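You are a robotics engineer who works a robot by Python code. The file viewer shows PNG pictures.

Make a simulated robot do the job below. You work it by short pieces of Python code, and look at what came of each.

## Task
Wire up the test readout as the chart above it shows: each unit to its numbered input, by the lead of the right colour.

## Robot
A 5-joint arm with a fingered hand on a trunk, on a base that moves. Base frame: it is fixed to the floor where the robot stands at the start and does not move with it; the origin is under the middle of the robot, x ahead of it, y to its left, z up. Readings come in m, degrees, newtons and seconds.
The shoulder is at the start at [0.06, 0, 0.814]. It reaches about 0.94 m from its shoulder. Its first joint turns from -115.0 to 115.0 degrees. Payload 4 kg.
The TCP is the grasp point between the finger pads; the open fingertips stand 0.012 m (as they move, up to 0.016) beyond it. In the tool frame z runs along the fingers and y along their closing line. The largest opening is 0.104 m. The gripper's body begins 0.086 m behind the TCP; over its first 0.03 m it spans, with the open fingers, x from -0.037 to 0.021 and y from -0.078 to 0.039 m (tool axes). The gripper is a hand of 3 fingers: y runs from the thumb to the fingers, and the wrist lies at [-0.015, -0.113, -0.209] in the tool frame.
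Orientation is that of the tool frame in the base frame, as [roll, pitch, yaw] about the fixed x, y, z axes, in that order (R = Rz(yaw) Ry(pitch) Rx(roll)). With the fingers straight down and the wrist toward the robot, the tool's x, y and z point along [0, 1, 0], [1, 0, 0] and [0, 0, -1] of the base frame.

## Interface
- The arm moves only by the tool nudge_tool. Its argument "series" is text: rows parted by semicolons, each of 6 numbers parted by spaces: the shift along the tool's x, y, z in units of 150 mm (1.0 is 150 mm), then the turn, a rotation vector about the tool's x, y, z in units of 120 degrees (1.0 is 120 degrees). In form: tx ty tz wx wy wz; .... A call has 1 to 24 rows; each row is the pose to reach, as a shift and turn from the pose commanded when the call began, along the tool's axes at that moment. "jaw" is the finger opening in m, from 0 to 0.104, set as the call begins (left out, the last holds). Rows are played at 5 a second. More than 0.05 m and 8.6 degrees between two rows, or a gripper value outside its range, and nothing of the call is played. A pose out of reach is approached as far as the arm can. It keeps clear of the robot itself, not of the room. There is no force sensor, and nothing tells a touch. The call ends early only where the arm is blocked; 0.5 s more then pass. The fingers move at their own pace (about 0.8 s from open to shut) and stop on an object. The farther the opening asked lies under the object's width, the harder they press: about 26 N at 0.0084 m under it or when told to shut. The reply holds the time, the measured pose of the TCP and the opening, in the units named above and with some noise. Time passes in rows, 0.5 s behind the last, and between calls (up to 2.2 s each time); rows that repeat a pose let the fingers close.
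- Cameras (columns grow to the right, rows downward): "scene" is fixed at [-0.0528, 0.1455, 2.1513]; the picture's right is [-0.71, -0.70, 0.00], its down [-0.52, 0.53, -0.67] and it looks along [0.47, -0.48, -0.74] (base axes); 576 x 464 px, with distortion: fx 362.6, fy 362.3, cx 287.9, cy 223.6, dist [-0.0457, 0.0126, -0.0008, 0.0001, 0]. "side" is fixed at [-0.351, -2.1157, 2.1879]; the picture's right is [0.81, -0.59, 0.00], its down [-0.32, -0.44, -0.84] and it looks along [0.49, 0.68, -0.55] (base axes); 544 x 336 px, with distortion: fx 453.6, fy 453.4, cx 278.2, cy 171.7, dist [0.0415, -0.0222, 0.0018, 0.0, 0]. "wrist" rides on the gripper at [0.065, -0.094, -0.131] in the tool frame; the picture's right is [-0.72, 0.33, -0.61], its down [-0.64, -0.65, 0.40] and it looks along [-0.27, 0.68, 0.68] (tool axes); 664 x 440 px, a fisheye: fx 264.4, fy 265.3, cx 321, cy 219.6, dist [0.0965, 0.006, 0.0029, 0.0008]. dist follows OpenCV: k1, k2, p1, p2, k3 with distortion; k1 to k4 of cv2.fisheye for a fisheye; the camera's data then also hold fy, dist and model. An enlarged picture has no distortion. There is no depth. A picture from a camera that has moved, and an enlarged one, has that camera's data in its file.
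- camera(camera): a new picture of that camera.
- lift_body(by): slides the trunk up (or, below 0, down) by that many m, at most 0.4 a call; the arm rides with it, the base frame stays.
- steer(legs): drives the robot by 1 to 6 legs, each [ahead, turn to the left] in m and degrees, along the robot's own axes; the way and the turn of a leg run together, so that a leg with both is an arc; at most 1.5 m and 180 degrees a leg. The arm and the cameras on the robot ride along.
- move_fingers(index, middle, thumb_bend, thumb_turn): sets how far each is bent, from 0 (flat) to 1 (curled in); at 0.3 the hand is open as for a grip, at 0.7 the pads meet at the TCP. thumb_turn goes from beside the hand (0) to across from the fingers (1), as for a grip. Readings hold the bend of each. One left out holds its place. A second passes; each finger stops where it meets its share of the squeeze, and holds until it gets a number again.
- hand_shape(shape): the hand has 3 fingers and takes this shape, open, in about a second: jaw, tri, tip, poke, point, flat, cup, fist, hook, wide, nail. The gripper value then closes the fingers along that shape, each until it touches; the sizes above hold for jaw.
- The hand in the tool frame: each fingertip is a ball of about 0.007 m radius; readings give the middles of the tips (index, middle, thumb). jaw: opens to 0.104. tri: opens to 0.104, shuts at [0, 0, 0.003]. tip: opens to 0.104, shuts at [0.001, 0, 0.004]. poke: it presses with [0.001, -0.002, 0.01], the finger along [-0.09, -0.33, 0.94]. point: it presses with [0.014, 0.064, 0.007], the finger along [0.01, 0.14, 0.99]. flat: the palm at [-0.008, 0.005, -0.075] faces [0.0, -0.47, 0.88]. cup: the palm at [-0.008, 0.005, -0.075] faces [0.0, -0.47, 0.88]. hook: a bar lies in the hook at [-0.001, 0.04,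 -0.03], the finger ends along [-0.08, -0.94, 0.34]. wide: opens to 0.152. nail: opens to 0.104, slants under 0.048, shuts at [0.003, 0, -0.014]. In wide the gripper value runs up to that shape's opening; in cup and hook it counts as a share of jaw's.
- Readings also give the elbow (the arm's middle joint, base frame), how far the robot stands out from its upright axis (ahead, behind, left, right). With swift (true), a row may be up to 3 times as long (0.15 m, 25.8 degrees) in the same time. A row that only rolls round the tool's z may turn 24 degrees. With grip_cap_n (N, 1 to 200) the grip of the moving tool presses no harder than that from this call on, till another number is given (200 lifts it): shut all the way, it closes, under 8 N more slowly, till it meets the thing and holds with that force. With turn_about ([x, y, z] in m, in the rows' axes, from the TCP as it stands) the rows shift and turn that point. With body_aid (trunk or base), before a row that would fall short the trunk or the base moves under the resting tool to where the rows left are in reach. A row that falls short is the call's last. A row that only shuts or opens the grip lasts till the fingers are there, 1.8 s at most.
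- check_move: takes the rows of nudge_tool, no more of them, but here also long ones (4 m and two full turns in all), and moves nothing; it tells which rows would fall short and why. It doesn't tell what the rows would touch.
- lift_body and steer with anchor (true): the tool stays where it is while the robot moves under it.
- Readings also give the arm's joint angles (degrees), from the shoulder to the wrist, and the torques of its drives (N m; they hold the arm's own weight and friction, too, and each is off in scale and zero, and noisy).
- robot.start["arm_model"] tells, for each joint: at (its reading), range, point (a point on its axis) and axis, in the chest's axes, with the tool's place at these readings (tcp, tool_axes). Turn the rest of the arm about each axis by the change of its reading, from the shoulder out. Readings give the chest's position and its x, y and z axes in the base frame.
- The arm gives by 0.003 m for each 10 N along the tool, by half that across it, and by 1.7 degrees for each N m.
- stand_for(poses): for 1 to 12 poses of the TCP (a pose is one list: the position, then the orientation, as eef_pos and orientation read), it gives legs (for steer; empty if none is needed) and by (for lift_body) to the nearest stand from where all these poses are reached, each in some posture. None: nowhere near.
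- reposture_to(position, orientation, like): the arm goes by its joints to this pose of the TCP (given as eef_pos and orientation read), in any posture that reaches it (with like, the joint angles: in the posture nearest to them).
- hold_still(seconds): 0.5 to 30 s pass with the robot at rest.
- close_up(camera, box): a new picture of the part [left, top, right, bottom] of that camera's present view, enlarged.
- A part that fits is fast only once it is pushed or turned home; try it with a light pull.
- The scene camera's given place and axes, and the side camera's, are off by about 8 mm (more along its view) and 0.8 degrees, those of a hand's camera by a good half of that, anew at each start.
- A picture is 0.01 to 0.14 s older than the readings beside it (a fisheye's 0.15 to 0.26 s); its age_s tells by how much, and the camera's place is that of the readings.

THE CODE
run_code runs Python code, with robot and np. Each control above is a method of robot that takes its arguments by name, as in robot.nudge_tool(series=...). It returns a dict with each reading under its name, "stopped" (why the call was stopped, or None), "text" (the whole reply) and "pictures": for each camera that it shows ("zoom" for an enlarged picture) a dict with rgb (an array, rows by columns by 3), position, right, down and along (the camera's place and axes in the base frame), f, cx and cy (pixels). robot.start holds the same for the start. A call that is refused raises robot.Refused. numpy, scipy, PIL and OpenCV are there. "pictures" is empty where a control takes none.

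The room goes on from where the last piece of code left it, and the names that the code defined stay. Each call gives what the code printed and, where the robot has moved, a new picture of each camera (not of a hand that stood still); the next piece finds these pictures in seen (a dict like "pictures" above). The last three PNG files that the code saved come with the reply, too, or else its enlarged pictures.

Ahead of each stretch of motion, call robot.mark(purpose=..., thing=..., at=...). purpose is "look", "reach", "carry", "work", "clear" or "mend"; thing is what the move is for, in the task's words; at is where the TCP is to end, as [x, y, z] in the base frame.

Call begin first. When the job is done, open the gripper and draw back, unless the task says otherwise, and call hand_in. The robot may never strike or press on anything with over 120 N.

Request:
begin()

```text
The code runs in /workdir/runs/start0.
time_s: 0.0
eef_pos: [0.1851, -0.2558, 1.3425]
orientation: [151.4, -2.3, 21.7]
finger_gap: 0.1035
shape: jaw
bend: [0.3, 0.3, 0.3, 0.97]
fingertips: [[0.0065, 0.058, 0.0028], [-0.011, 0.0589, 0.0036], [-0.0006, -0.0597, 0.0023]]
joint angles: [67.2, -17.8, 0.0, 48.9, 0.0, 83.2, 2.5]
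joint torques: [-0.41, 0.19, -0.41, -4.07, -0.01, -1.02, 0.08]
elbow: [0.0338, 0.0631, 1.1489]
trunk travel left (down, up): [-0.327, 0.663]
robot x, y, heading: [0.001, -0.0027, -0.2]
stands out: [0.286, 0.286, 0.326, 0.326]
chest position: [0.0001, -0.0001, 0.8128]
chest axes: [[1.0, 0.0, 0.0], [0.0, 1.0, -0.0001], [0.0, 0.0001, 1.0]]
at 0 s; pictures: scene, wrist, side
```

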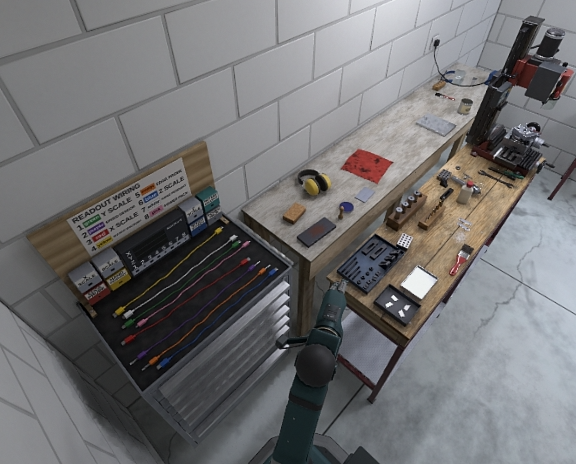

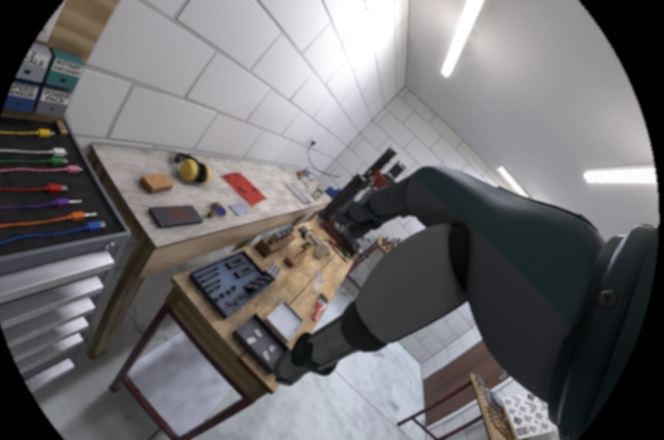

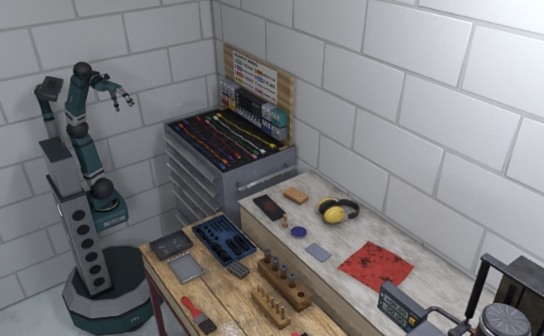

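```python
import json
print({k:(v if k!='pictures' else list(v)) for k,v in robot.start.items()})
from PIL import Image
def save(p,name): Image.fromarray(p['rgb']).save(name)
r=robot.close_up(camera='scene',box=[60,145,200,265]); save(r['pictures']['zoom'],'a.png'); print(r['text']); print({k:v for k,v in r['pictures']['zoom'].items() if k!='rgb'})
r=robot.close_up(camera='scene',box=[55,180,235,320]); save(r['pictures']['zoom'],'b.png')
r=robot.close_up(camera='scene',box=[90,205,300,385]); save(r['pictures']['zoom'],'c.png')
```

```text
{'stopped': None, 'text': 'time_s: 0.0\neef_pos: [0.1851, -0.2558, 1.3425]\norientation: [151.4, -2.3, 21.7]\nfinger_gap: 0.1035\nshape: jaw\nbend: [0.3, 0.3, 0.3, 0.97]\nfingertips: [[0.0065, 0.058, 0.0028], [-0.011, 0.0589, 0.0036], [-0.0006, -0.0597, 0.0023]]\njoint angles: [67.2, -17.8, 0.0, 48.9, 0.0, 83.2, 2.5]\njoint torques: [-0.41, 0.19, -0.41, -4.07, -0.01, -1.02, 0.08]\nelbow: [0.0338, 0.0631, 1.1489]\ntrunk travel left (down, up): [-0.327, 0.663]\nrobot x, y, heading: [0.001, -0.0027, -0.2]\nstands out: [0.286, 0.286, 0.326, 0.326]\nchest position: [0.0001, -0.0001, 0.8128]\nchest axes: [[1.0, 0.0, 0.0], [0.0, 1.0, -0.0001], [0.0, 0.0001, 1.0]]', 'time_s': 0.0, 'eef_pos': [0.1851, -0.2558, 1.3425], 'orientation': [151.4, -2.3, 21.7], 'finger_gap': 0.1035, 'shape': 'jaw', 'bend': [0.3, 0.3, 0.3, 0.97], 'fingertips': [[0.0065, 0.058, 0.0028], [-0.011, 0.0589, 0.0036], [-0.0006, -0.0597, 0.0023]], 'joint angles': [67.2, -17.8, 0.0, 48.9, 0.0, 83.2, 2.5], 'joint torques': [-0.41, 0.19, -0.41, -4.07, -0.01, -1.02, 0.08], 'elbow': [0.0338, 0.0631, 1.1489], 'trunk travel left (down, up)': [-0.327, 0.663], 'robot x, y, heading': [0.001, -0.0027, -0.2], 'stands out': [0.286, 0.286, 0.326, 0.326], 'chest position': [0.0001, -0.0001,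 0.8128], 'chest axes': [[1.0, 0.0, 0.0], [0.0, 1.0, -0.0001], [0.0, 0.0001, 1.0]], 'pictures': ['scene', 'wrist', 'side'], 'arm_model': {'at': [67.18, -17.76, 0.0, 48.94, 0.0, 83.24, 2.52], 'range': [[-112.0, 112.0], [-18.0, 155.0], [0.0, 0.0], [2.0, 147.0], [0.0, 0.0], [-115.0, 115.0], [-172.0, 172.0]], 'point': [[0.06, -0.0001, -0.0999], [0.06, -0.0001, 0.0001], [0.048, 0.0286, 0.097], [0.0337, 0.0625, 0.3347], [0.0441, 0.0378, 0.4511], [0.0925, -0.0773, 0.6574], [0.1172, -0.136, 0.6284]], 'axis': [[0.0, 0.0001, -1.0], [0.9218, 0.3878, 0.0], [0.0, 0.0, 0.0], [0.9218, 0.3878, 0.0], [0.0, 0.0, 0.0], [0.9218, 0.3878, 0.0], [0.3531, -0.8393, -0.4135]], 'slides': [False, False, False, False, False, False, False], 'tcp': [0.1854, -0.2552, 0.5286], 'tool_axes': [[0.9279, 0.3706, 0.0401], [0.308, -0.8228, 0.4776], [0.21, -0.4308, -0.8777]]}}
3.77 times; it has an f, cx and cy of its own
{'position': array([-0.0528,  0.1455,  2.1513]), 'right': array([-0.7118, -0.7023,  0.    ]), 'down': array([-0.521 ,  0.5281, -0.6706]), 'along': array([ 0.471 , -0.4774, -0.7418]), 'f': 1365.9, 'cx': 891.1, 'cy': 301.3, 'age_s': 0.063}
at 0 s; pictures: a.png, b.png, c.png
```

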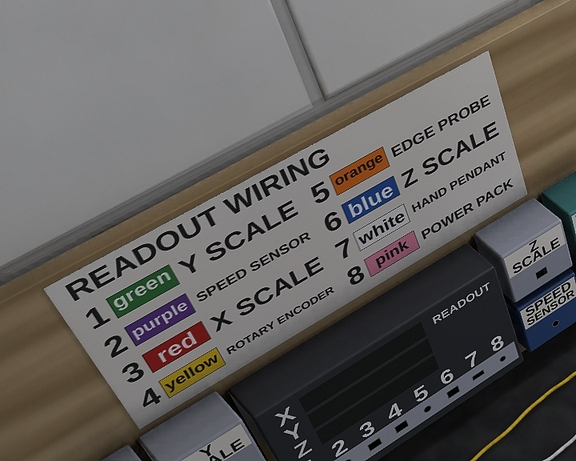

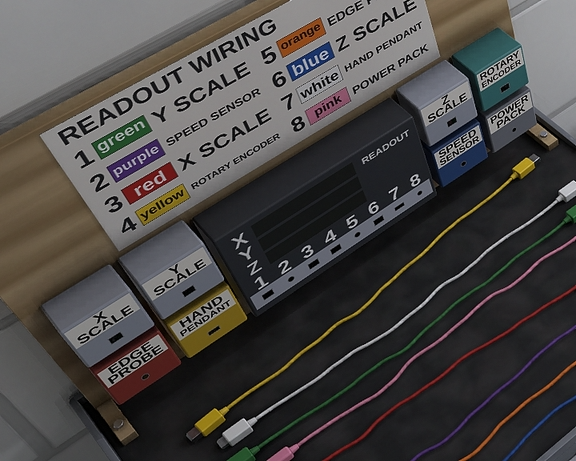

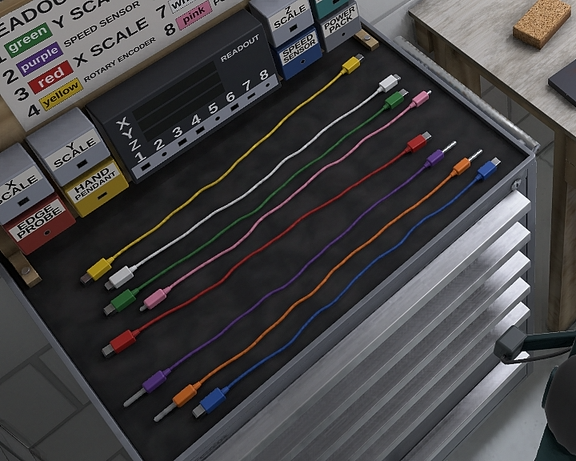

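```python
Z={}
def zoom(cam,box,name=None):
    r=robot.close_up(camera=cam,box=[int(b) for b in box]); p=r['pictures']['zoom']
    if name: save(p,name+'.png'); Z[name]=p
    return p
zoom('scene',[110,290,190,380],'s_left')
zoom('scene',[200,215,285,285],'s_right')
zoom('scene',[125,220,205,282],'s_ro')
```

```text
at 0 s; pictures: s_left.png, s_right.png, s_ro.png
```

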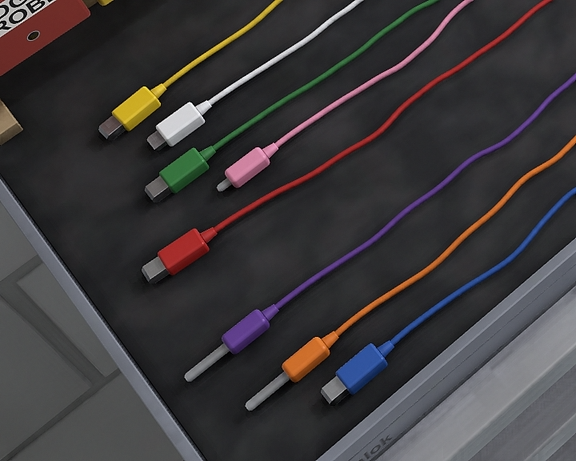

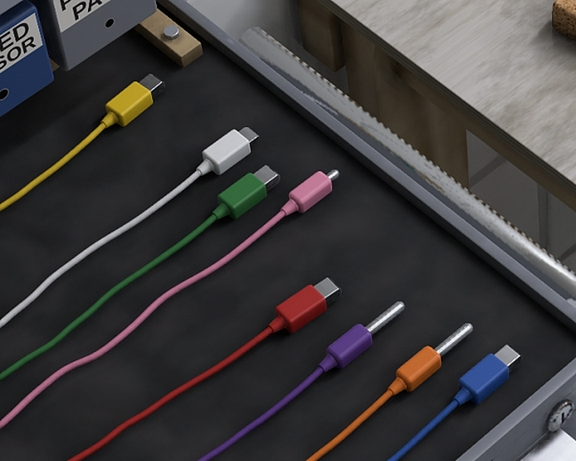

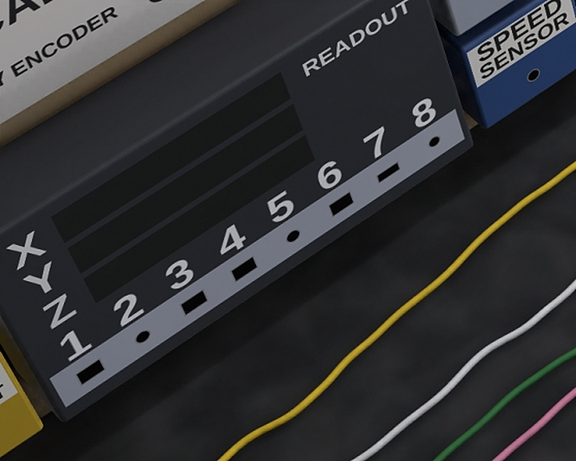

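```python
zoom('side',[155,60,305,180],'d_all')
zoom('scene',[65,245,140,315],'s_ul')
zoom('scene',[170,180,235,240],'s_ur')
```

```text
at 0 s; pictures: d_all.png, s_ul.png, s_ur.png
```

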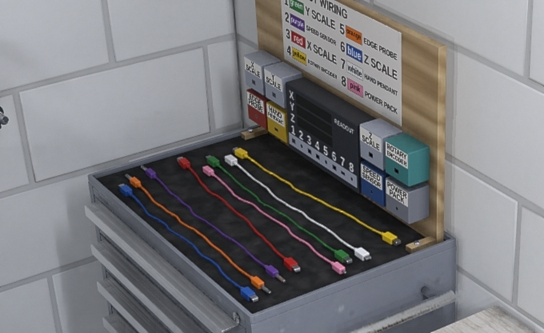

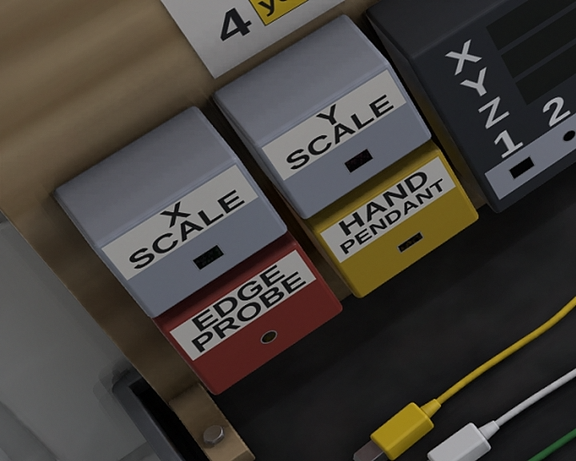

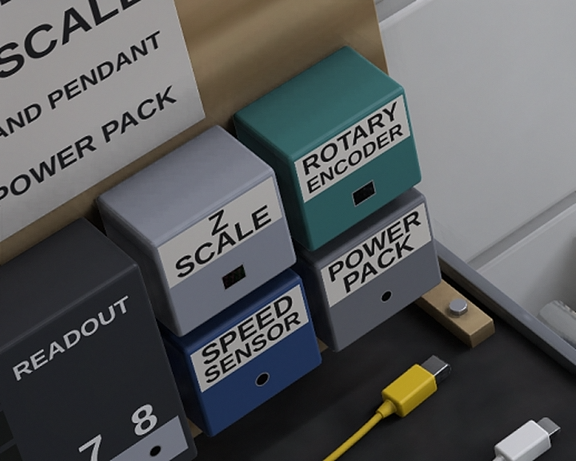

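```python
zoom('side',[212,78,262,122],'d_l')
zoom('side',[240,95,295,150],'d_r')
zoom('side',[205,135,285,180],'d_pl')
```

```text
at 0 s; pictures: d_l.png, d_r.png, d_pl.png
```

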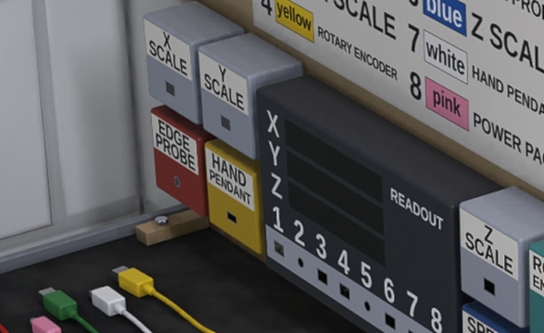

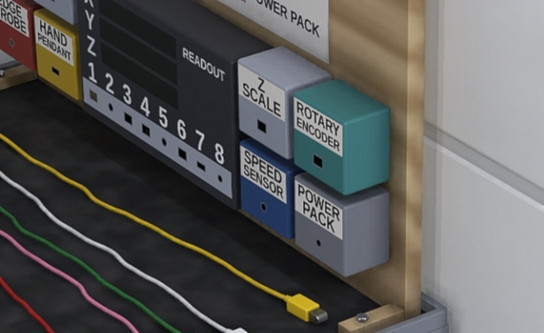

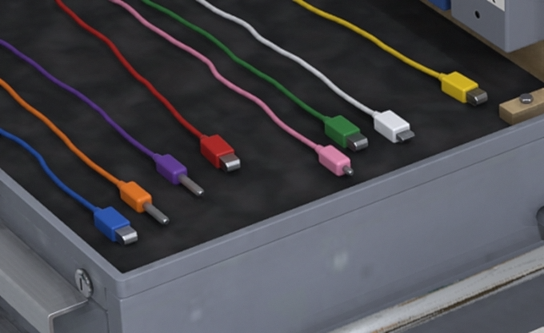

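```python
import cv2
from scipy.spatial.transform import Rotation as Rot
np.set_printoptions(precision=4,suppress=True,linewidth=160)
def ray(p,u,v):
    x=(u-p['cx'])/p['f']; y=(v-p['cy'])/p.get('fy',p['f'])
    if 'dist' in p and p['dist'] is not None:
        K=np.array([[p['f'],0,p['cx']],[0,p.get('fy',p['f']),p['cy']],[0,0,1.]])
        if 'fish' in str(p.get('model')):
            xy=cv2.fisheye.undistortPoints(np.array([[[u,v]]],float),K,np.array(p['dist'],float))[0,0]
        else: xy=cv2.undistortPoints(np.array([[[u,v]]],float),K,np.array(p['dist'],float))[0,0]
        x,y=xy
    d=np.array(p['right'])*x+np.array(p['down'])*y+np.array(p['along'])
    return np.array(p['position']),d/np.linalg.norm(d)
def tri(rays):
    A=np.zeros((3,3));b=np.zeros(3)
    for o,d in rays:
        M=np.eye(3)-np.outer(d,d);A+=M;b+=M@o
    X=np.linalg.solve(A,b)
    return X,[np.linalg.norm(np.cross(X-o,d)) for o,d in rays]
obs={
'X':[('s_ul',207,257),('d_l',170,89)],
'Y':[('s_ul',358,161),('d_l',225,124)],
'EDGE':[('s_ul',268,338),('d_l',177,182)],
'HAND':[('s_ul',410,242),('d_l',232,217)],
'Z':[('s_ur',234,275),('d_r',262,126)],
'ROT':[('s_ur',364,192),('d_r',318,160)],
'SPEED':[('s_ur',262,379),('d_r',263,206)],
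'POWER':[('s_ur',386,296),('d_r',318,242)],
'1':[('s_ro',91,372),('d_r',93,96)],
'2':[('s_ro',142,336),('d_r',110,107)],
'3':[('s_ro',194,302),('d_r',128,118)],
'4':[('s_ro',244,268),('d_r',146,129)],
'5':[('s_ro',293,236),('d_r',164,141)],
'6':[('s_ro',341,204),('d_r',183,153)],
'7':[('s_ro',388,172),('d_r',201,166)],
'8':[('s_ro',434,141),('d_r',220,178)],
'yR':[('s_right',130,101),('d_pl',459,83)],
'wR':[('s_right',227,149),('d_pl',391,123)],
'gR':[('s_right',243,192),('d_pl',341,129)],
'kR':[('s_right',311,188),('d_pl',334,158)],
'rR':[('s_right',301,306),('d_pl',217,148)],
'pR':[('s_right',350,343),('d_pl',171,166)],
'oR':[('s_right',419,366),('d_pl',135,193)],
'bR':[('s_right',484,376),('d_pl',112,220)],
'yL':[('s_left',137,107),('d_l',136,279)],
'wL':[('s_left',181,123),('d_l',107,298)],
'gL':[('s_left',185,169),('d_l',59,302)],
}
T0={}
for k,v in obs.items():
    X,e=tri([ray(Z[n],u,w) for n,u,w in v]); T0[k]=X; print(k,X,np.round(e,4))
print({k:v for k,v in robot.start['pictures']['wrist'].items() if k!='rgb'})
```

```text
X [0.8928 0.1475 1.0998] [0.0062 0.0062]
Y [0.8928 0.0625 1.1001] [0.0064 0.0064]
EDGE [0.8929 0.1475 1.0185] [0.0056 0.0056]
HAND [0.8933 0.062  1.0199] [0.0057 0.0057]
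Z [ 0.8954 -0.2972  1.1032] [0.0066 0.0066]
ROT [ 0.8958 -0.3815  1.104 ] [0.0064 0.0064]
SPEED [ 0.8953 -0.2966  1.0225] [0.0062 0.0062]
POWER [ 0.8959 -0.3812  1.0229] [0.0064 0.0064]
1 [ 0.8932 -0.0088  1.0201] [0.006 0.006]
2 [ 0.8936 -0.0398  1.0207] [0.0064 0.0064]
3 [ 0.8939 -0.0713  1.0211] [0.006 0.006]
4 [ 0.8942 -0.1026  1.0218] [0.0059 0.0059]
5 [ 0.8943 -0.1337  1.0216] [0.0058 0.0058]
6 [ 0.895  -0.165   1.0215] [0.0056 0.0056]
7 [ 0.8949 -0.1963  1.0215] [0.0063 0.0063]
8 [ 0.8951 -0.2276  1.022 ] [0.0063 0.0063]
yR [ 0.8817 -0.3763  0.962 ] [0.0063 0.0063]
wR [ 0.8039 -0.395   0.9615] [0.0067 0.0067]
gR [ 0.7683 -0.3791  0.9613] [0.0073 0.0073]
kR [ 0.74   -0.412   0.9611] [0.0072 0.0072]
rR [ 0.6749 -0.347   0.9607] [0.0065 0.0065]
pR [ 0.6324 -0.3496  0.961 ] [0.0065 0.0065]
oR [ 0.5902 -0.3676  0.9612] [0.0064 0.0064]
bR [ 0.5572 -0.3902  0.9611] [0.0063 0.0063]
yL [0.8345 0.1211 0.9583] [0.0051 0.0051]
wL [0.7992 0.1051 0.9584] [0.0056 0.0056]
gL [0.7646 0.1211 0.9584] [0.0054 0.0054]
{'position': array([ 0.1899, -0.0967,  1.4148]), 'right': array([-0.6962, -0.2707,  0.665 ]), 'down': array([-0.7102,  0.1241, -0.693 ]), 'along': array([ 0.105 , -0.9546, -0.2786]), 'f': 264.4, 'cx': 321.0, 'cy': 219.6, 'fy': 265.3, 'dist': array([0.0965, 0.006 , 0.0029, 0.0008]), 'model': 'fisheye', 'age_s': 0.183}
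at 0 s; pictures: none, as the robot has not moved
```

```python
import time
zoom('side',[55,50,155,125],'hand_side')
zoom('wrist',[240,130,560,400],'hand_w')
zoom('side',[0,150,260,336],'floor_side')
```

```text
at 0 s; pictures: hand_side.png, hand_w.png, floor_side.png
```

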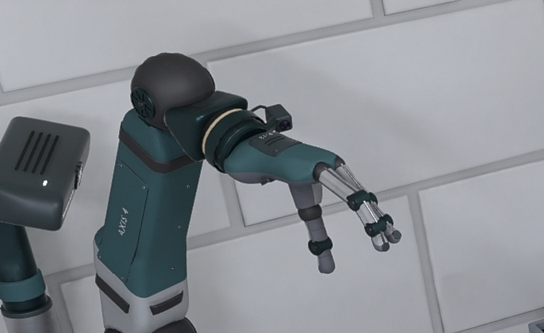

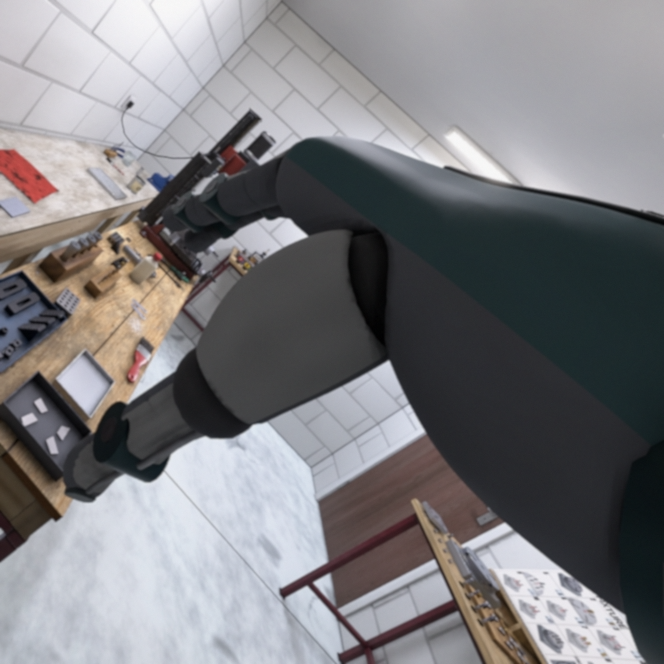

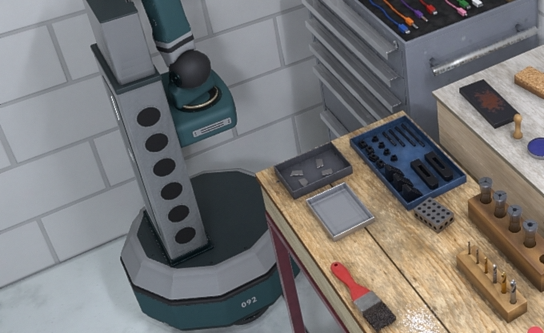

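```python
zoom('scene',[0,250,290,464],'floor_l')
zoom('scene',[230,230,480,464],'floor_r')
zoom('scene',[270,260,380,400],'hand_s')
```

```text
at 0 s; pictures: floor_l.png, floor_r.png, hand_s.png
```

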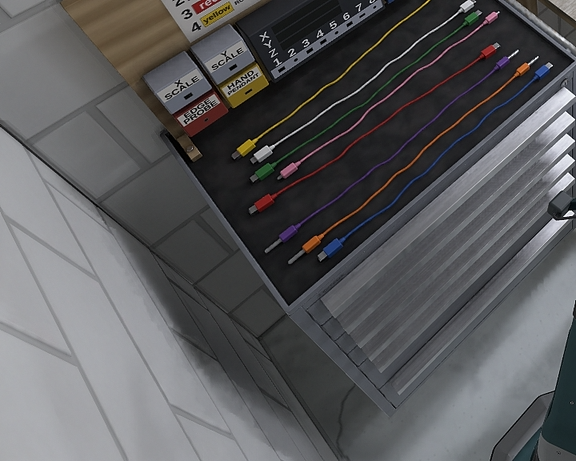

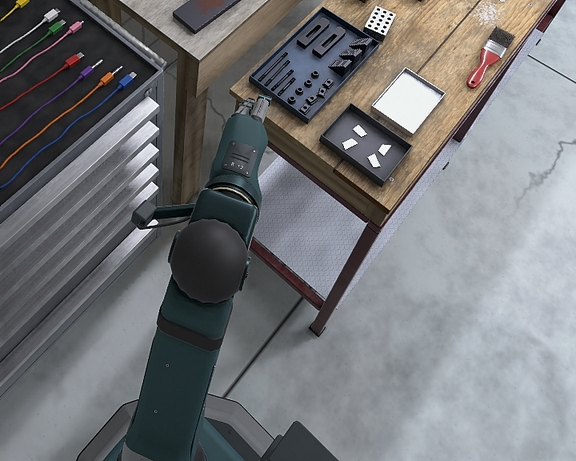

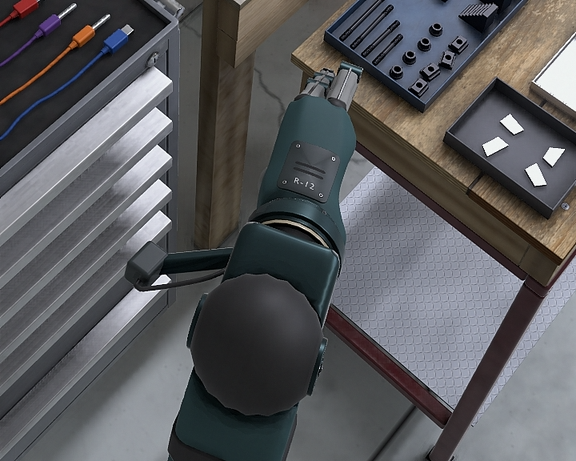

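```python
def onplane(p,u,v,ax,val):
    o,d=ray(p,u,v); t=(val-o[ax])/d[ax]; return o+t*d
def proj(p,X):
    X=np.atleast_2d(X)-np.array(p['position'])
    c=np.stack([X@np.array(p['right']),X@np.array(p['down']),X@np.array(p['along'])],1)
    K=np.array([[p['f'],0,p['cx']],[0,p.get('fy',p['f']),p['cy']],[0,0,1.]])
    if 'dist' in p and p['dist'] is not None:
        if 'fish' in str(p.get('model')):
            r=np.hypot(c[:,0],c[:,1]); th=np.arctan2(r,c[:,2]); k=p['dist']
            td=th*(1+k[0]*th**2+k[1]*th**4+k[2]*th**6+k[3]*th**8)
            return np.stack([K[0,0]*td*c[:,0]/r+K[0,2],K[1,1]*td*c[:,1]/r+K[1,2]],1)
        return cv2.projectPoints(c,np.zeros(3),np.zeros(3),K,np.array(p['dist'],float))[0][:,0]
    return np.stack([K[0,0]*c[:,0]/c[:,2]+K[0,2],K[1,1]*c[:,1]/c[:,2]+K[1,2]],1)
print('cab FL',onplane(Z['floor_l'],290,315,2,0.965))
print('cab FR',onplane(Z['floor_r'],165,63,2,0.965))
print('cab BL',onplane(Z['floor_l'],163,130,2,0.965))
print('wall floor',onplane(Z['floor_l'],340,458,2,0),onplane(Z['floor_l'],240,345,2,0))
print('bench corner',tri([ray(Z['floor_r'],383,208),ray(Z['floor_side'],258,175)]))
print('bench corner2',onplane(Z['floor_r'],232,90,2,0.8))
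print('bench leg',onplane(Z['floor_r'],316,333,2,0))
print('handle',onplane(Z['floor_l'],325,308,2,0.9))
print('cab bottom',onplane(Z['floor_l'],391,415,0,0.525))
print('board top',onplane(robot.start['pictures']['scene'],206,142,0,0.955),onplane(robot.start['pictures']['scene'],28,235,0,0.955))
zoom('scene',[150,347,178,372],'pb')
zoom('scene',[118,306,152,334],'pg')
zoom('scene',[126,345,170,374],'pp')
```

```text
cab FL [0.5108 0.2174 0.965 ]
cab FR [ 0.5365 -0.4796  0.965 ]
cab BL [0.9839 0.2155 0.965 ]
wall floor [0.5689 0.3649 0.    ] [0.9987 0.4166 0.    ]
bench corner (array([ 0.0355, -0.5927,  0.842 ]), [np.float64(0.009365436156802104), np.float64(0.009365436156802125)])
bench corner2 [ 0.4541 -0.6206  0.8   ]
bench leg [ 0.0392 -0.607   0.    ]
handle [0.5093 0.1737 0.9   ]
cab bottom [0.525  0.2134 0.1029]
board top [ 0.955  -0.4422  1.3585] [0.955  0.2014 1.3622]
at 0 s; pictures: pb.png, pg.png, pp.png
```

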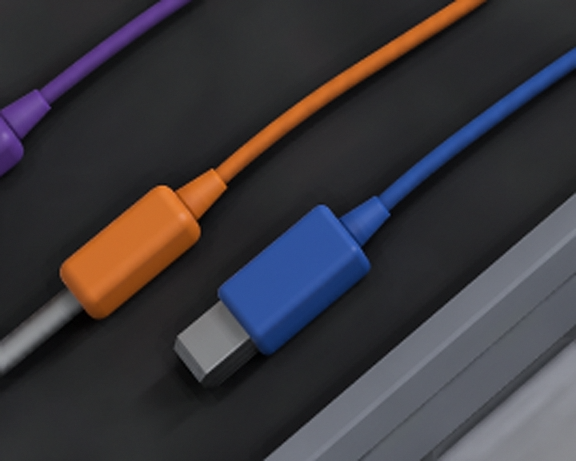

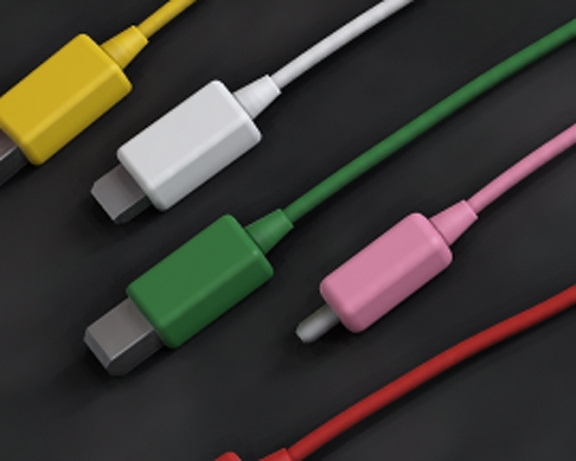

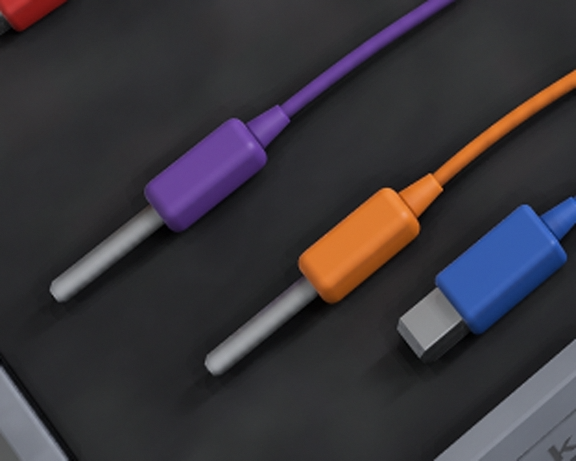

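```python
zt=0.967
def P(n,u,v,z=zt): return onplane(Z[n],u,v,2,z)
for nm,n,pts in [('blue','pb',[(326,202),(215,291),(257,340),(366,249)]),('orange','pb',[(165,182),(57,270),(89,306),(197,216)]),('green','pg',[(233,212),(123,289),(158,334),(267,254)]),('white','pg',[(220,78),(114,152),(146,196),(253,120)]),('pink','pg',[(419,210),(316,284),(345,318),(447,243)])]:
    Q=[P(n,*q) for q in pts]; print(nm,np.array(Q)[:,:2].ravel(),'L',np.linalg.norm(Q[0]-Q[1]),np.linalg.norm(Q[2]-Q[3]),'W',np.linalg.norm(Q[1]-Q[2]),np.linalg.norm(Q[0]-Q[3]))
# heights
for n,a,b in [('pb',(257,340),(267,356)),('pg',(158,334),(174,350)),('pg',(146,196),(162,213)),('pg',(345,318),(357,335)),('pb',(89,306),(98,320))]:
    A=P(n,*a); B=onplane(Z[n],*b,0,A[0]); print('H',A-B)
print('tip blue',P('pb',175,342,0.964),P('pb',200,374,0.964),P('pb',220,300,0.964))
print('jack',P('pp',55,294,0.96),P('pp',160,212,0.96))
for n,pts in [('s_ro',[(79,372),(98,360),(104,372),(84,384)]),('s_ro',[(377,174),(396,162),(399,170),(380,182)]),('s_ul',[(191,255),(215,243),(223,258),(200,270)])]:
    print(np.array([onplane(Z[n],*q,0,0.894) for q in pts])[:,1:].ravel())
zoom('scene',[130,255,158,277],'sk1')
zoom('scene',[165,232,193,254],'sk7')
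zoom('side',[228,160,262,181],'sd_pl')
```

```text
blue [0.5638 0.0958 0.5641 0.1242 0.5481 0.1235 0.5483 0.0953] L 0.028381635632986128 0.02814613585580036 W 0.016066255348736406 0.015533193284069385
orange [0.5936 0.1188 0.5933 0.1464 0.5812 0.1456 0.5817 0.1179] L 0.027605548039692337 0.02773578742128925 W 0.012181547711767287 0.011932671157836063
green [0.7755 0.107  0.776  0.1358 0.7594 0.1356 0.7596 0.1068] L 0.028760346880649518 0.028810198218746995 W 0.016604069349555446 0.015893770347243964
white [0.8106 0.091  0.8108 0.1194 0.7944 0.1197 0.7944 0.0911] L 0.0283747438779438 0.02864454982981909 W 0.016373108698304533 0.016220037382359748
pink [0.7438 0.075  0.7441 0.1025 0.7313 0.1021 0.7312 0.0748] L 0.02752066498033964 0.027361932261509313 W 0.012866431847379524 0.012585982393037922
H [ 0.     -0.0002  0.0092]
H [0.     0.0007 0.0095]
H [0.     0.0007 0.0097]
H [0.     0.0001 0.0091]
H [ 0.     -0.0002  0.0078]
tip blue [0.5622 0.1364 0.964 ] [0.5521 0.1363 0.964 ] [0.5632 0.1244 0.964 ]
jack [0.6339 0.1945 0.96  ] [0.6339 0.1645 0.96  ]
[-0.0035  1.0337 -0.0145  1.0334 -0.0143  1.0225 -0.0029  1.0233]
[-0.1886  1.036  -0.2011  1.0357 -0.2012  1.0285 -0.1886  1.0288]
[0.1523 1.1154 0.1402 1.1134 0.1414 1.1003 0.1532 1.102 ]
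at 0 s; pictures: sk1.png, sk7.png, sd_pl.png
```

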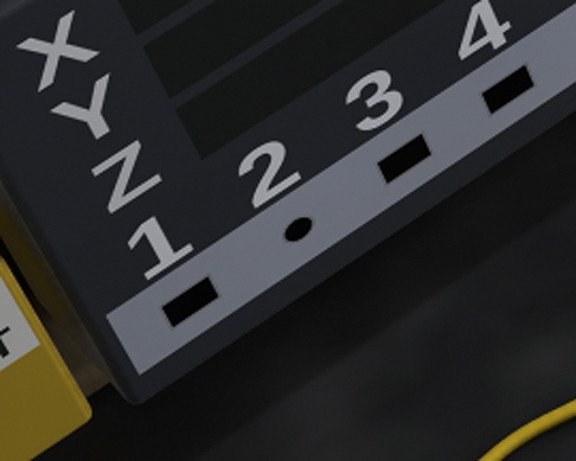

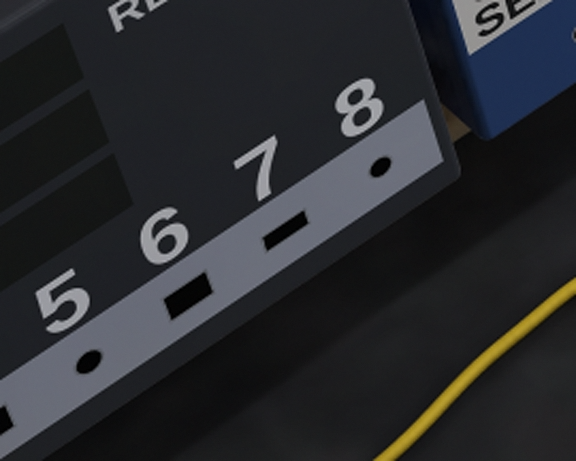

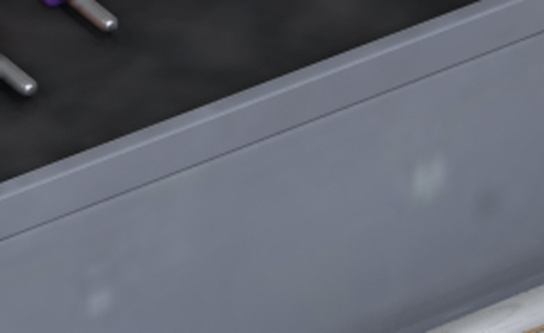

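```python
LOG=[]
def rd(r,show=True):
    global last
    last=r; LOG.append({k:v for k,v in r.items() if k not in('pictures','text')})
    if show: print('t',r['time_s'],'pos',r['eef_pos'],'ori',r['orientation'],'gap',r['finger_gap'],'bend',r['bend'],'\n tips',r['fingertips'],'\n q',r['joint angles'],'tau',r['joint torques'],'stopped',r['stopped'])
    return r
Wt=np.array([0,0.602,0.7986]); Ht=np.array([0,0.7986,-0.602]); Xt=np.array([1.,0,0])
def xhd(t): 
    t=np.array(t); return np.stack([t@Xt,t@Ht,t@Wt],-1)
robot.mark(purpose='look',thing='finger pinch for the plugs',at=robot.start['eef_pos'])
r=rd(robot.move_fingers(index=0.72,middle=0.72,thumb_bend=0.5,thumb_turn=0.5))
print(xhd(r['fingertips']))
zoom('side',[85,62,145,115],'h1'); zoom('wrist',[240,130,560,400],'h2')
```

```text
t 1.3 pos [0.1851, -0.2558, 1.3425] ori [151.4, -2.3, 21.7] gap 0.034 bend [0.71, 0.68, 0.52, 0.8] 
 tips [[0.0055, 0.0051, 0.0018], [-0.0101, 0.0106, 0.0023], [0.0316, -0.0354, 0.0]] 
 q [67.2, -17.8, 0.0, 48.9, 0.0, 83.2, 2.5] tau [-0.41, 0.14, -0.36, -3.94, 0.0, -0.98, 0.1] stopped None
[[ 0.0055  0.003   0.0045]
 [-0.0101  0.0071  0.0082]
 [ 0.0316 -0.0283 -0.0213]]
at 1 s; pictures: scene, wrist, side, h1.png, h2.png
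```

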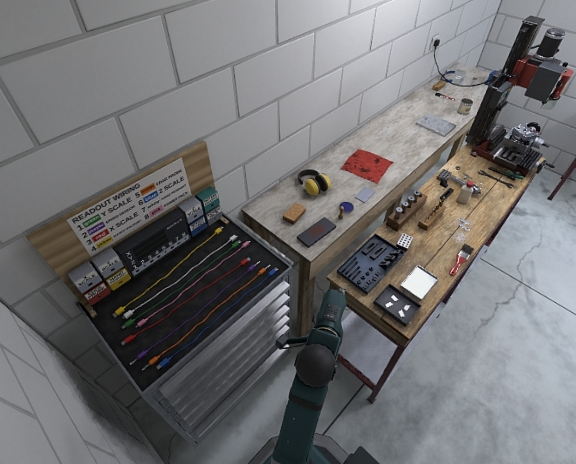

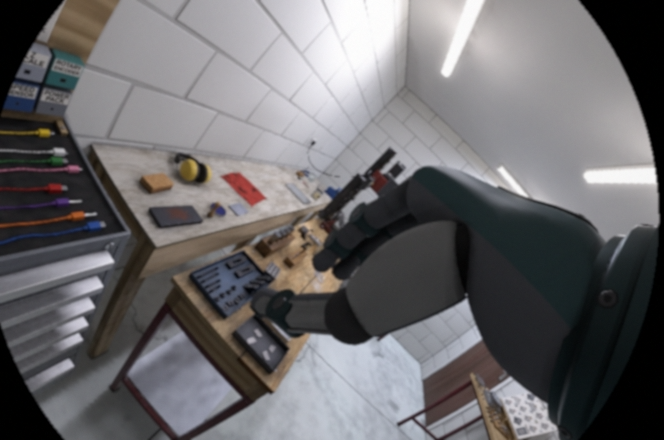

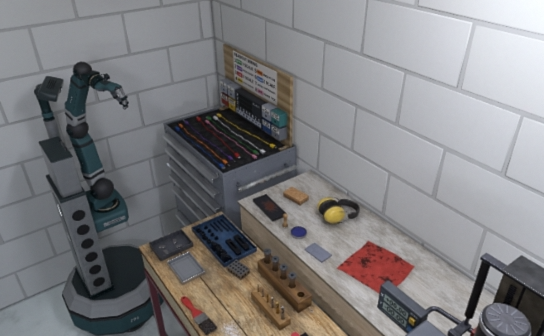

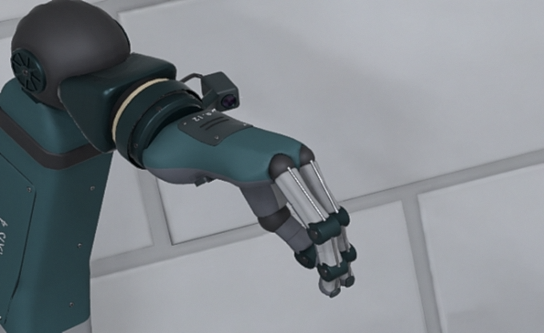

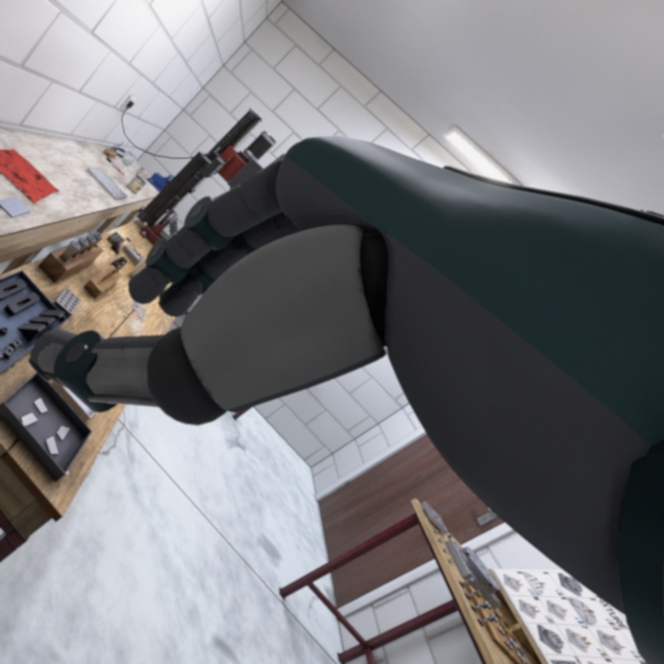

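```python
r=robot.camera(camera='wrist'); print(r['text']); print(r.keys())
```

```text
taken
dict_keys(['stopped', 'text', 'taken', 'pictures'])
at 1 s; pictures: none, as the robot has not moved
```

```python
r=rd(robot.move_fingers(thumb_bend=0.75)); print(r['text'])
print(xhd(r['fingertips']))
zoom('side',[85,62,145,115],'h1'); zoom('wrist',[220,130,460,360],'h2')
```

```text
t 2.6 pos [0.1851, -0.2558, 1.3425] ori [151.4, -2.3, 21.7] gap 0.033 bend [0.72, 0.72, 0.75, 0.61] 
 tips [[0.0052, 0.0031, 0.0008], [-0.0121, 0.0026, 0.001], [0.0517, 0.0024, -0.011]] 
 q [67.2, -17.8, 0.0, 48.9, 0.0, 83.2, 2.5] tau [-0.37, 0.16, -0.31, -3.88, -0.01, -0.99, 0.11] stopped None
time_s: 2.6
eef_pos: [0.1851, -0.2558, 1.3425]
orientation: [151.4, -2.3, 21.7]
finger_gap: 0.033
shape: fingers
bend: [0.72, 0.72, 0.75, 0.61]
fingertips: [[0.0052, 0.0031, 0.0008], [-0.0121, 0.0026, 0.001], [0.0517, 0.0024, -0.011]]
joint angles: [67.2, -17.8, 0.0, 48.9, 0.0, 83.2, 2.5]
joint torques: [-0.37, 0.16, -0.31, -3.88, -0.01, -0.99, 0.11]
elbow: [0.0338, 0.0631, 1.1489]
trunk travel left (down, up): [-0.327, 0.663]
robot x, y, heading: [0.001, -0.0027, -0.2]
stands out: [0.286, 0.286, 0.326, 0.326]
chest position: [0.0001, -0.0001, 0.8128]
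chest axes: [[1.0, 0.0, 0.0], [0.0, 1.0, -0.0001], [0.0, 0.0001, 1.0]]
[[ 0.0052  0.002   0.0025]
 [-0.0121  0.0015  0.0024]
 [ 0.0517  0.0085 -0.0073]]
at 3 s; pictures: scene, wrist, side, h1.png, h2.png
```

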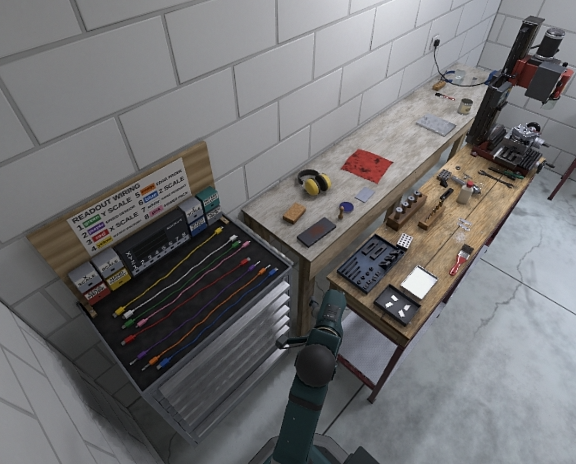

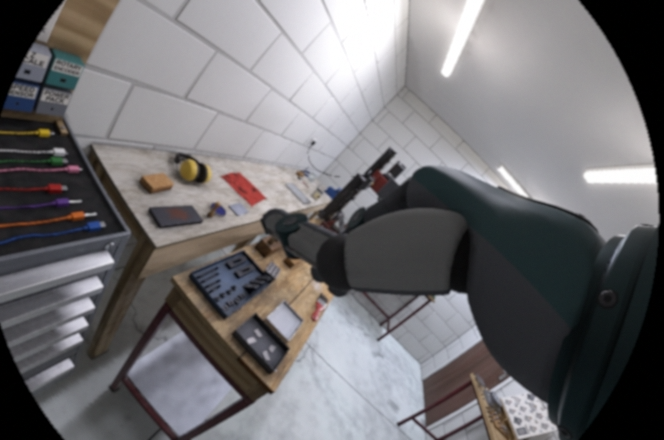

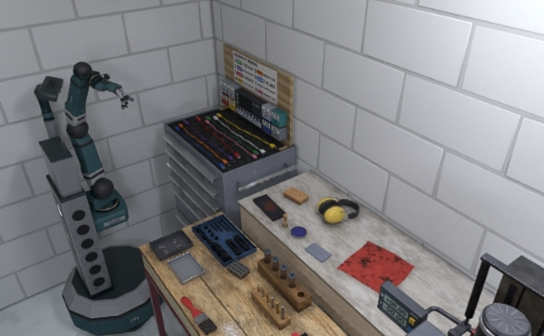

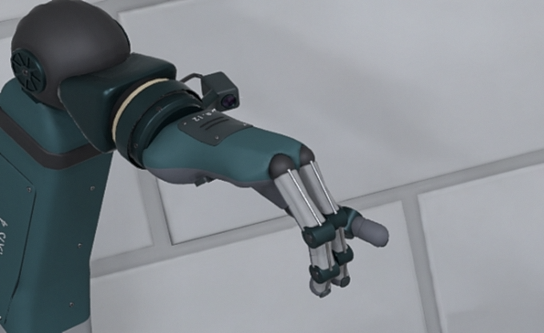

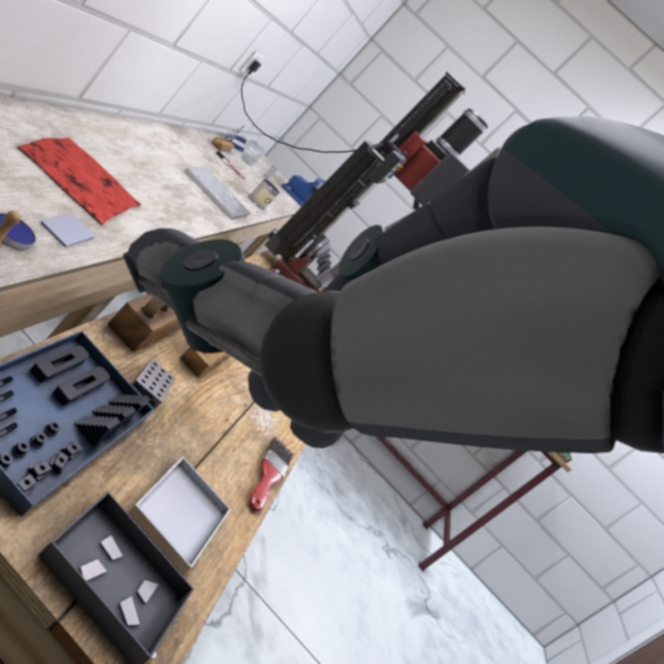

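```python
def RT(r): return Rot.from_euler('xyz',r['orientation'],degrees=True).as_matrix(), np.array(r['eef_pos'])
R0,p0=RT(last)
def toolray(o,d,R=R0,p=p0): return R.T@(o-p),R.T@d
print({k:v for k,v in Z['hand_w'].items() if k!='rgb'})
# side camera offset from index/middle tip
for nm,uv,tip in [('mid',(320,287),last['fingertips'][1]),('idx',(342,277),last['fingertips'][0]),('th',(379,237),last['fingertips'][2])]:
    print(nm,proj(Z['h1'],p0+R0@np.array(tip)),uv)
print('wrist idx tip',proj(Z['hand_w'],p0+R0@np.array([0.0055,0.0051,0.0018])),'(146,284)', proj(Z['hand_w'],p0+R0@np.array([-0.0101,0.0106,0.0023])),'(176,300)',proj(Z['hand_w'],p0+R0@np.array([0.0316,-0.0354,0.0])),'(48,350)')
```

```text
{'position': array([ 0.1899, -0.0967,  1.4148]), 'right': array([-0.6962, -0.2707,  0.665 ]), 'down': array([-0.7102,  0.1241, -0.693 ]), 'along': array([ 0.105 , -0.9546, -0.2786]), 'f': 402.7, 'cx': 142.0, 'cy': 222.8, 'age_s': 0.183}
mid [[331.7323 272.7391]] (320, 287)
idx [[350.9196 262.4134]] (342, 277)
th [[391.6814 221.5244]] (379, 237)
wrist idx tip [[130.3378 286.51  ]] (146,284) [[158.8523 298.2095]] (176,300) [[ 37.6188 328.8343]] (48,350)
at 3 s; pictures: none, as the robot has not moved
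```

```python
so=np.array([11,-14.7]); wo=np.array([-16,1])
for nm,s_,w_ in [('MCP',(305,156),(295,178)),('PIP',(338,218),(203,215)),('DIP',(343,261),(160,264)),('tip',(341,277),(146,284))]:
    a=toolray(*ray(Z['h1'],*(np.array(s_)+so))); b=toolray(*ray(Z['hand_w'],*(np.array(w_)+wo)))
    X,e=tri([a,b]); print(nm,X,xhd(X),np.round(e,4))
print(toolray(*ray(Z['h1'],340,260)))
zoom('scene',[305,280,355,325],'h3')
```

```text
MCP [ 0.016   0.0147 -0.08  ] [ 0.016   0.0599 -0.0551] [0.0052 0.0052]
PIP [ 0.0134  0.0227 -0.035 ] [ 0.0134  0.0392 -0.0143] [0.0012 0.0012]
DIP [ 0.0085  0.0111 -0.0081] [0.0085 0.0137 0.0002] [0.0001 0.0001]
tip [0.0058 0.0046 0.001 ] [0.0058 0.0031 0.0035] [0.0007 0.0007]
(array([-1.1509,  1.7703, -0.0511]), array([ 0.5451, -0.8381,  0.0223]))
at 3 s; pictures: h3.png
```

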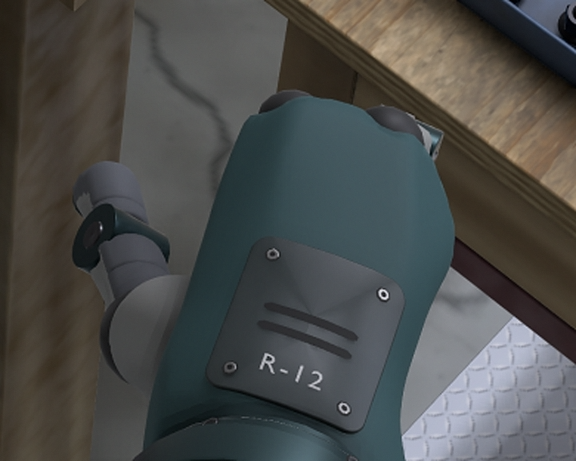

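```python
zoom('side',[50,225,190,336],'base_s')
zoom('scene',[225,410,405,464],'base_t')
zoom('side',[150,110,260,235],'cab_s')
```

```text
at 3 s; pictures: base_s.png, base_t.png, cab_s.png
```

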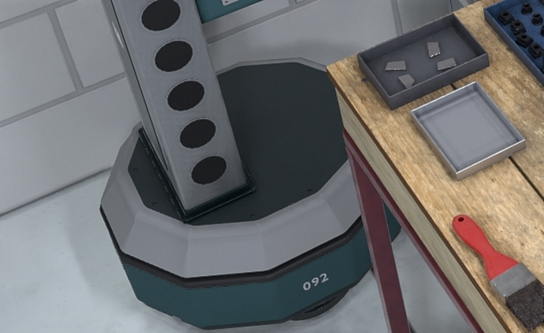

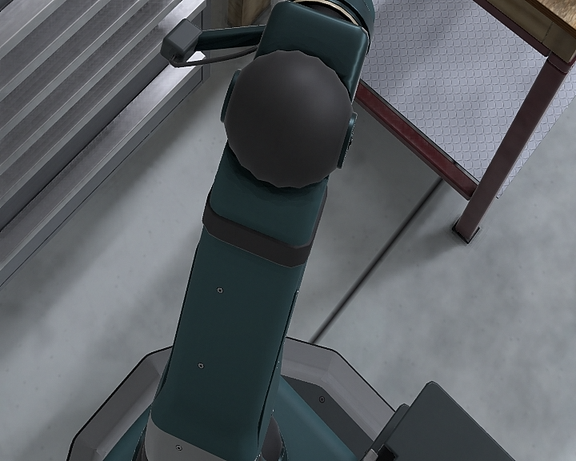

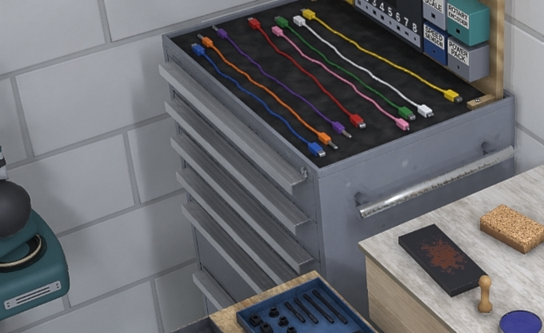

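```python
for uv in [(72,445),(146,353),(284,338),(335,349),(397,407)]: print('base',onplane(Z['base_t'],*uv,2,0.2))
for uv in [(100,207),(120,255),(190,280),(300,262),(372,212)]: print('base s',onplane(Z['base_s'],*uv,2,0.2))
print('leg',onplane(Z['base_t'],452,231,2,0),onplane(Z['base_t'],466,243,2,0))
print('cab FR',tri([ray(Z['floor_r'],166,64),ray(Z['cab_s'],318,170)]))
print('cab FL',tri([ray(Z['floor_l'],289,315),ray(Z['cab_s'],163,37)]))
print('handle R',tri([ray(Z['hand_s'],172,88),ray(Z['cab_s'],290,186)]))
print('handle L',tri([ray(Z['floor_l'],335,325),ray(Z['cab_s'],160,65)]))
print('rail',onplane(Z['floor_r'],252,245,1,-0.6),onplane(Z['floor_r'],322,305,1,-0.6))
print('wood leg',onplane(Z['floor_r'],173,200,2,0),onplane(Z['floor_r'],195,208,2,0))
# thumb sphere
T=np.array([[-0.0006,-0.0597,0.0023],[0,-0.008,0.003],[0.0316,-0.0354,0.0],[0.0517,0.0024,-0.011]]);T=xhd(T)
c=np.linalg.solve(2*(T[1:]-T[0]),(T[1:]**2).sum(1)-(T[0]**2).sum());print(T,c,np.linalg.norm(T-c,axis=1))
```

```text
base [0.2669 0.0847 0.2   ]
base [ 0.2749 -0.0692  0.2   ]
base [ 0.1406 -0.2297  0.2   ]
base [ 0.0762 -0.2727  0.2   ]
base [-0.0362 -0.2794  0.2   ]
base s [-0.2897  0.0284  0.2   ]
base s [-0.2907 -0.11    0.2   ]
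base s [-0.2056 -0.2405  0.2   ]
base s [-0.0327 -0.3171  0.2   ]
base s [ 0.1192 -0.2841  0.2   ]
leg [ 0.0602 -0.6009  0.    ] [ 0.0309 -0.6022  0.    ]
cab FR (array([ 0.5192, -0.4724,  0.9716]), [np.float64(0.009679072707252392), np.float64(0.009679072707252344)])
cab FL (array([0.5169, 0.2197, 0.9496]), [np.float64(0.0021667749439704944), np.float64(0.0021667749439704042)])
handle R (array([ 0.4844, -0.4123,  0.9125]), [np.float64(0.004162835142987843), np.float64(0.0041628351429875855)])
handle L (array([0.477 , 0.1758, 0.9063]), [np.float64(0.005281011619584497), np.float64(0.005281011619584273)])
rail [ 0.2978 -0.6     0.2003] [ 0.0596 -0.6     0.2149]
wood leg [ 0.6131 -0.6103  0.    ] [ 0.5432 -0.6407  0.    ]
[[-0.0006 -0.0491 -0.0341]
 [ 0.     -0.0082 -0.0024]
 [ 0.0316 -0.0283 -0.0213]
 [ 0.0517  0.0085 -0.0073]] [-0.007   0.063  -0.1363] [0.1518 0.1518 0.1518 0.1518]
at 3 s; pictures: none, as the robot has not moved
```

```python
robot.mark(purpose='reach',thing='preshape the pinch for the first plug',at=last['eef_pos'])
r=rd(robot.move_fingers(index=0.78,middle=1.0,thumb_bend=0.74,thumb_turn=0.72))
print(xhd(r['fingertips']))
zoom('side',[100,72,145,115],'h1'); zoom('wrist',[250,150,450,340],'h2'); zoom('scene',[305,275,355,320],'h3')
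```

```text
t 3.9 pos [0.1851, -0.2558, 1.3425] ori [151.4, -2.3, 21.7] gap 0.0146 bend [0.78, 0.87, 0.79, 0.83] 
 tips [[0.0048, -0.0087, -0.0094], [-0.0103, -0.0222, -0.0296], [0.0329, -0.0024, -0.0026]] 
 q [67.2, -17.8, 0.0, 48.9, 0.0, 83.2, 2.5] tau [-0.33, 0.12, -0.4, -3.91, -0.01, -1.0, 0.11] stopped None
[[ 0.0048 -0.0013 -0.0127]
 [-0.0103  0.0001 -0.037 ]
 [ 0.0329 -0.0004 -0.0035]]
at 4 s; pictures: scene, wrist, side, h1.png, h2.png, h3.png
```

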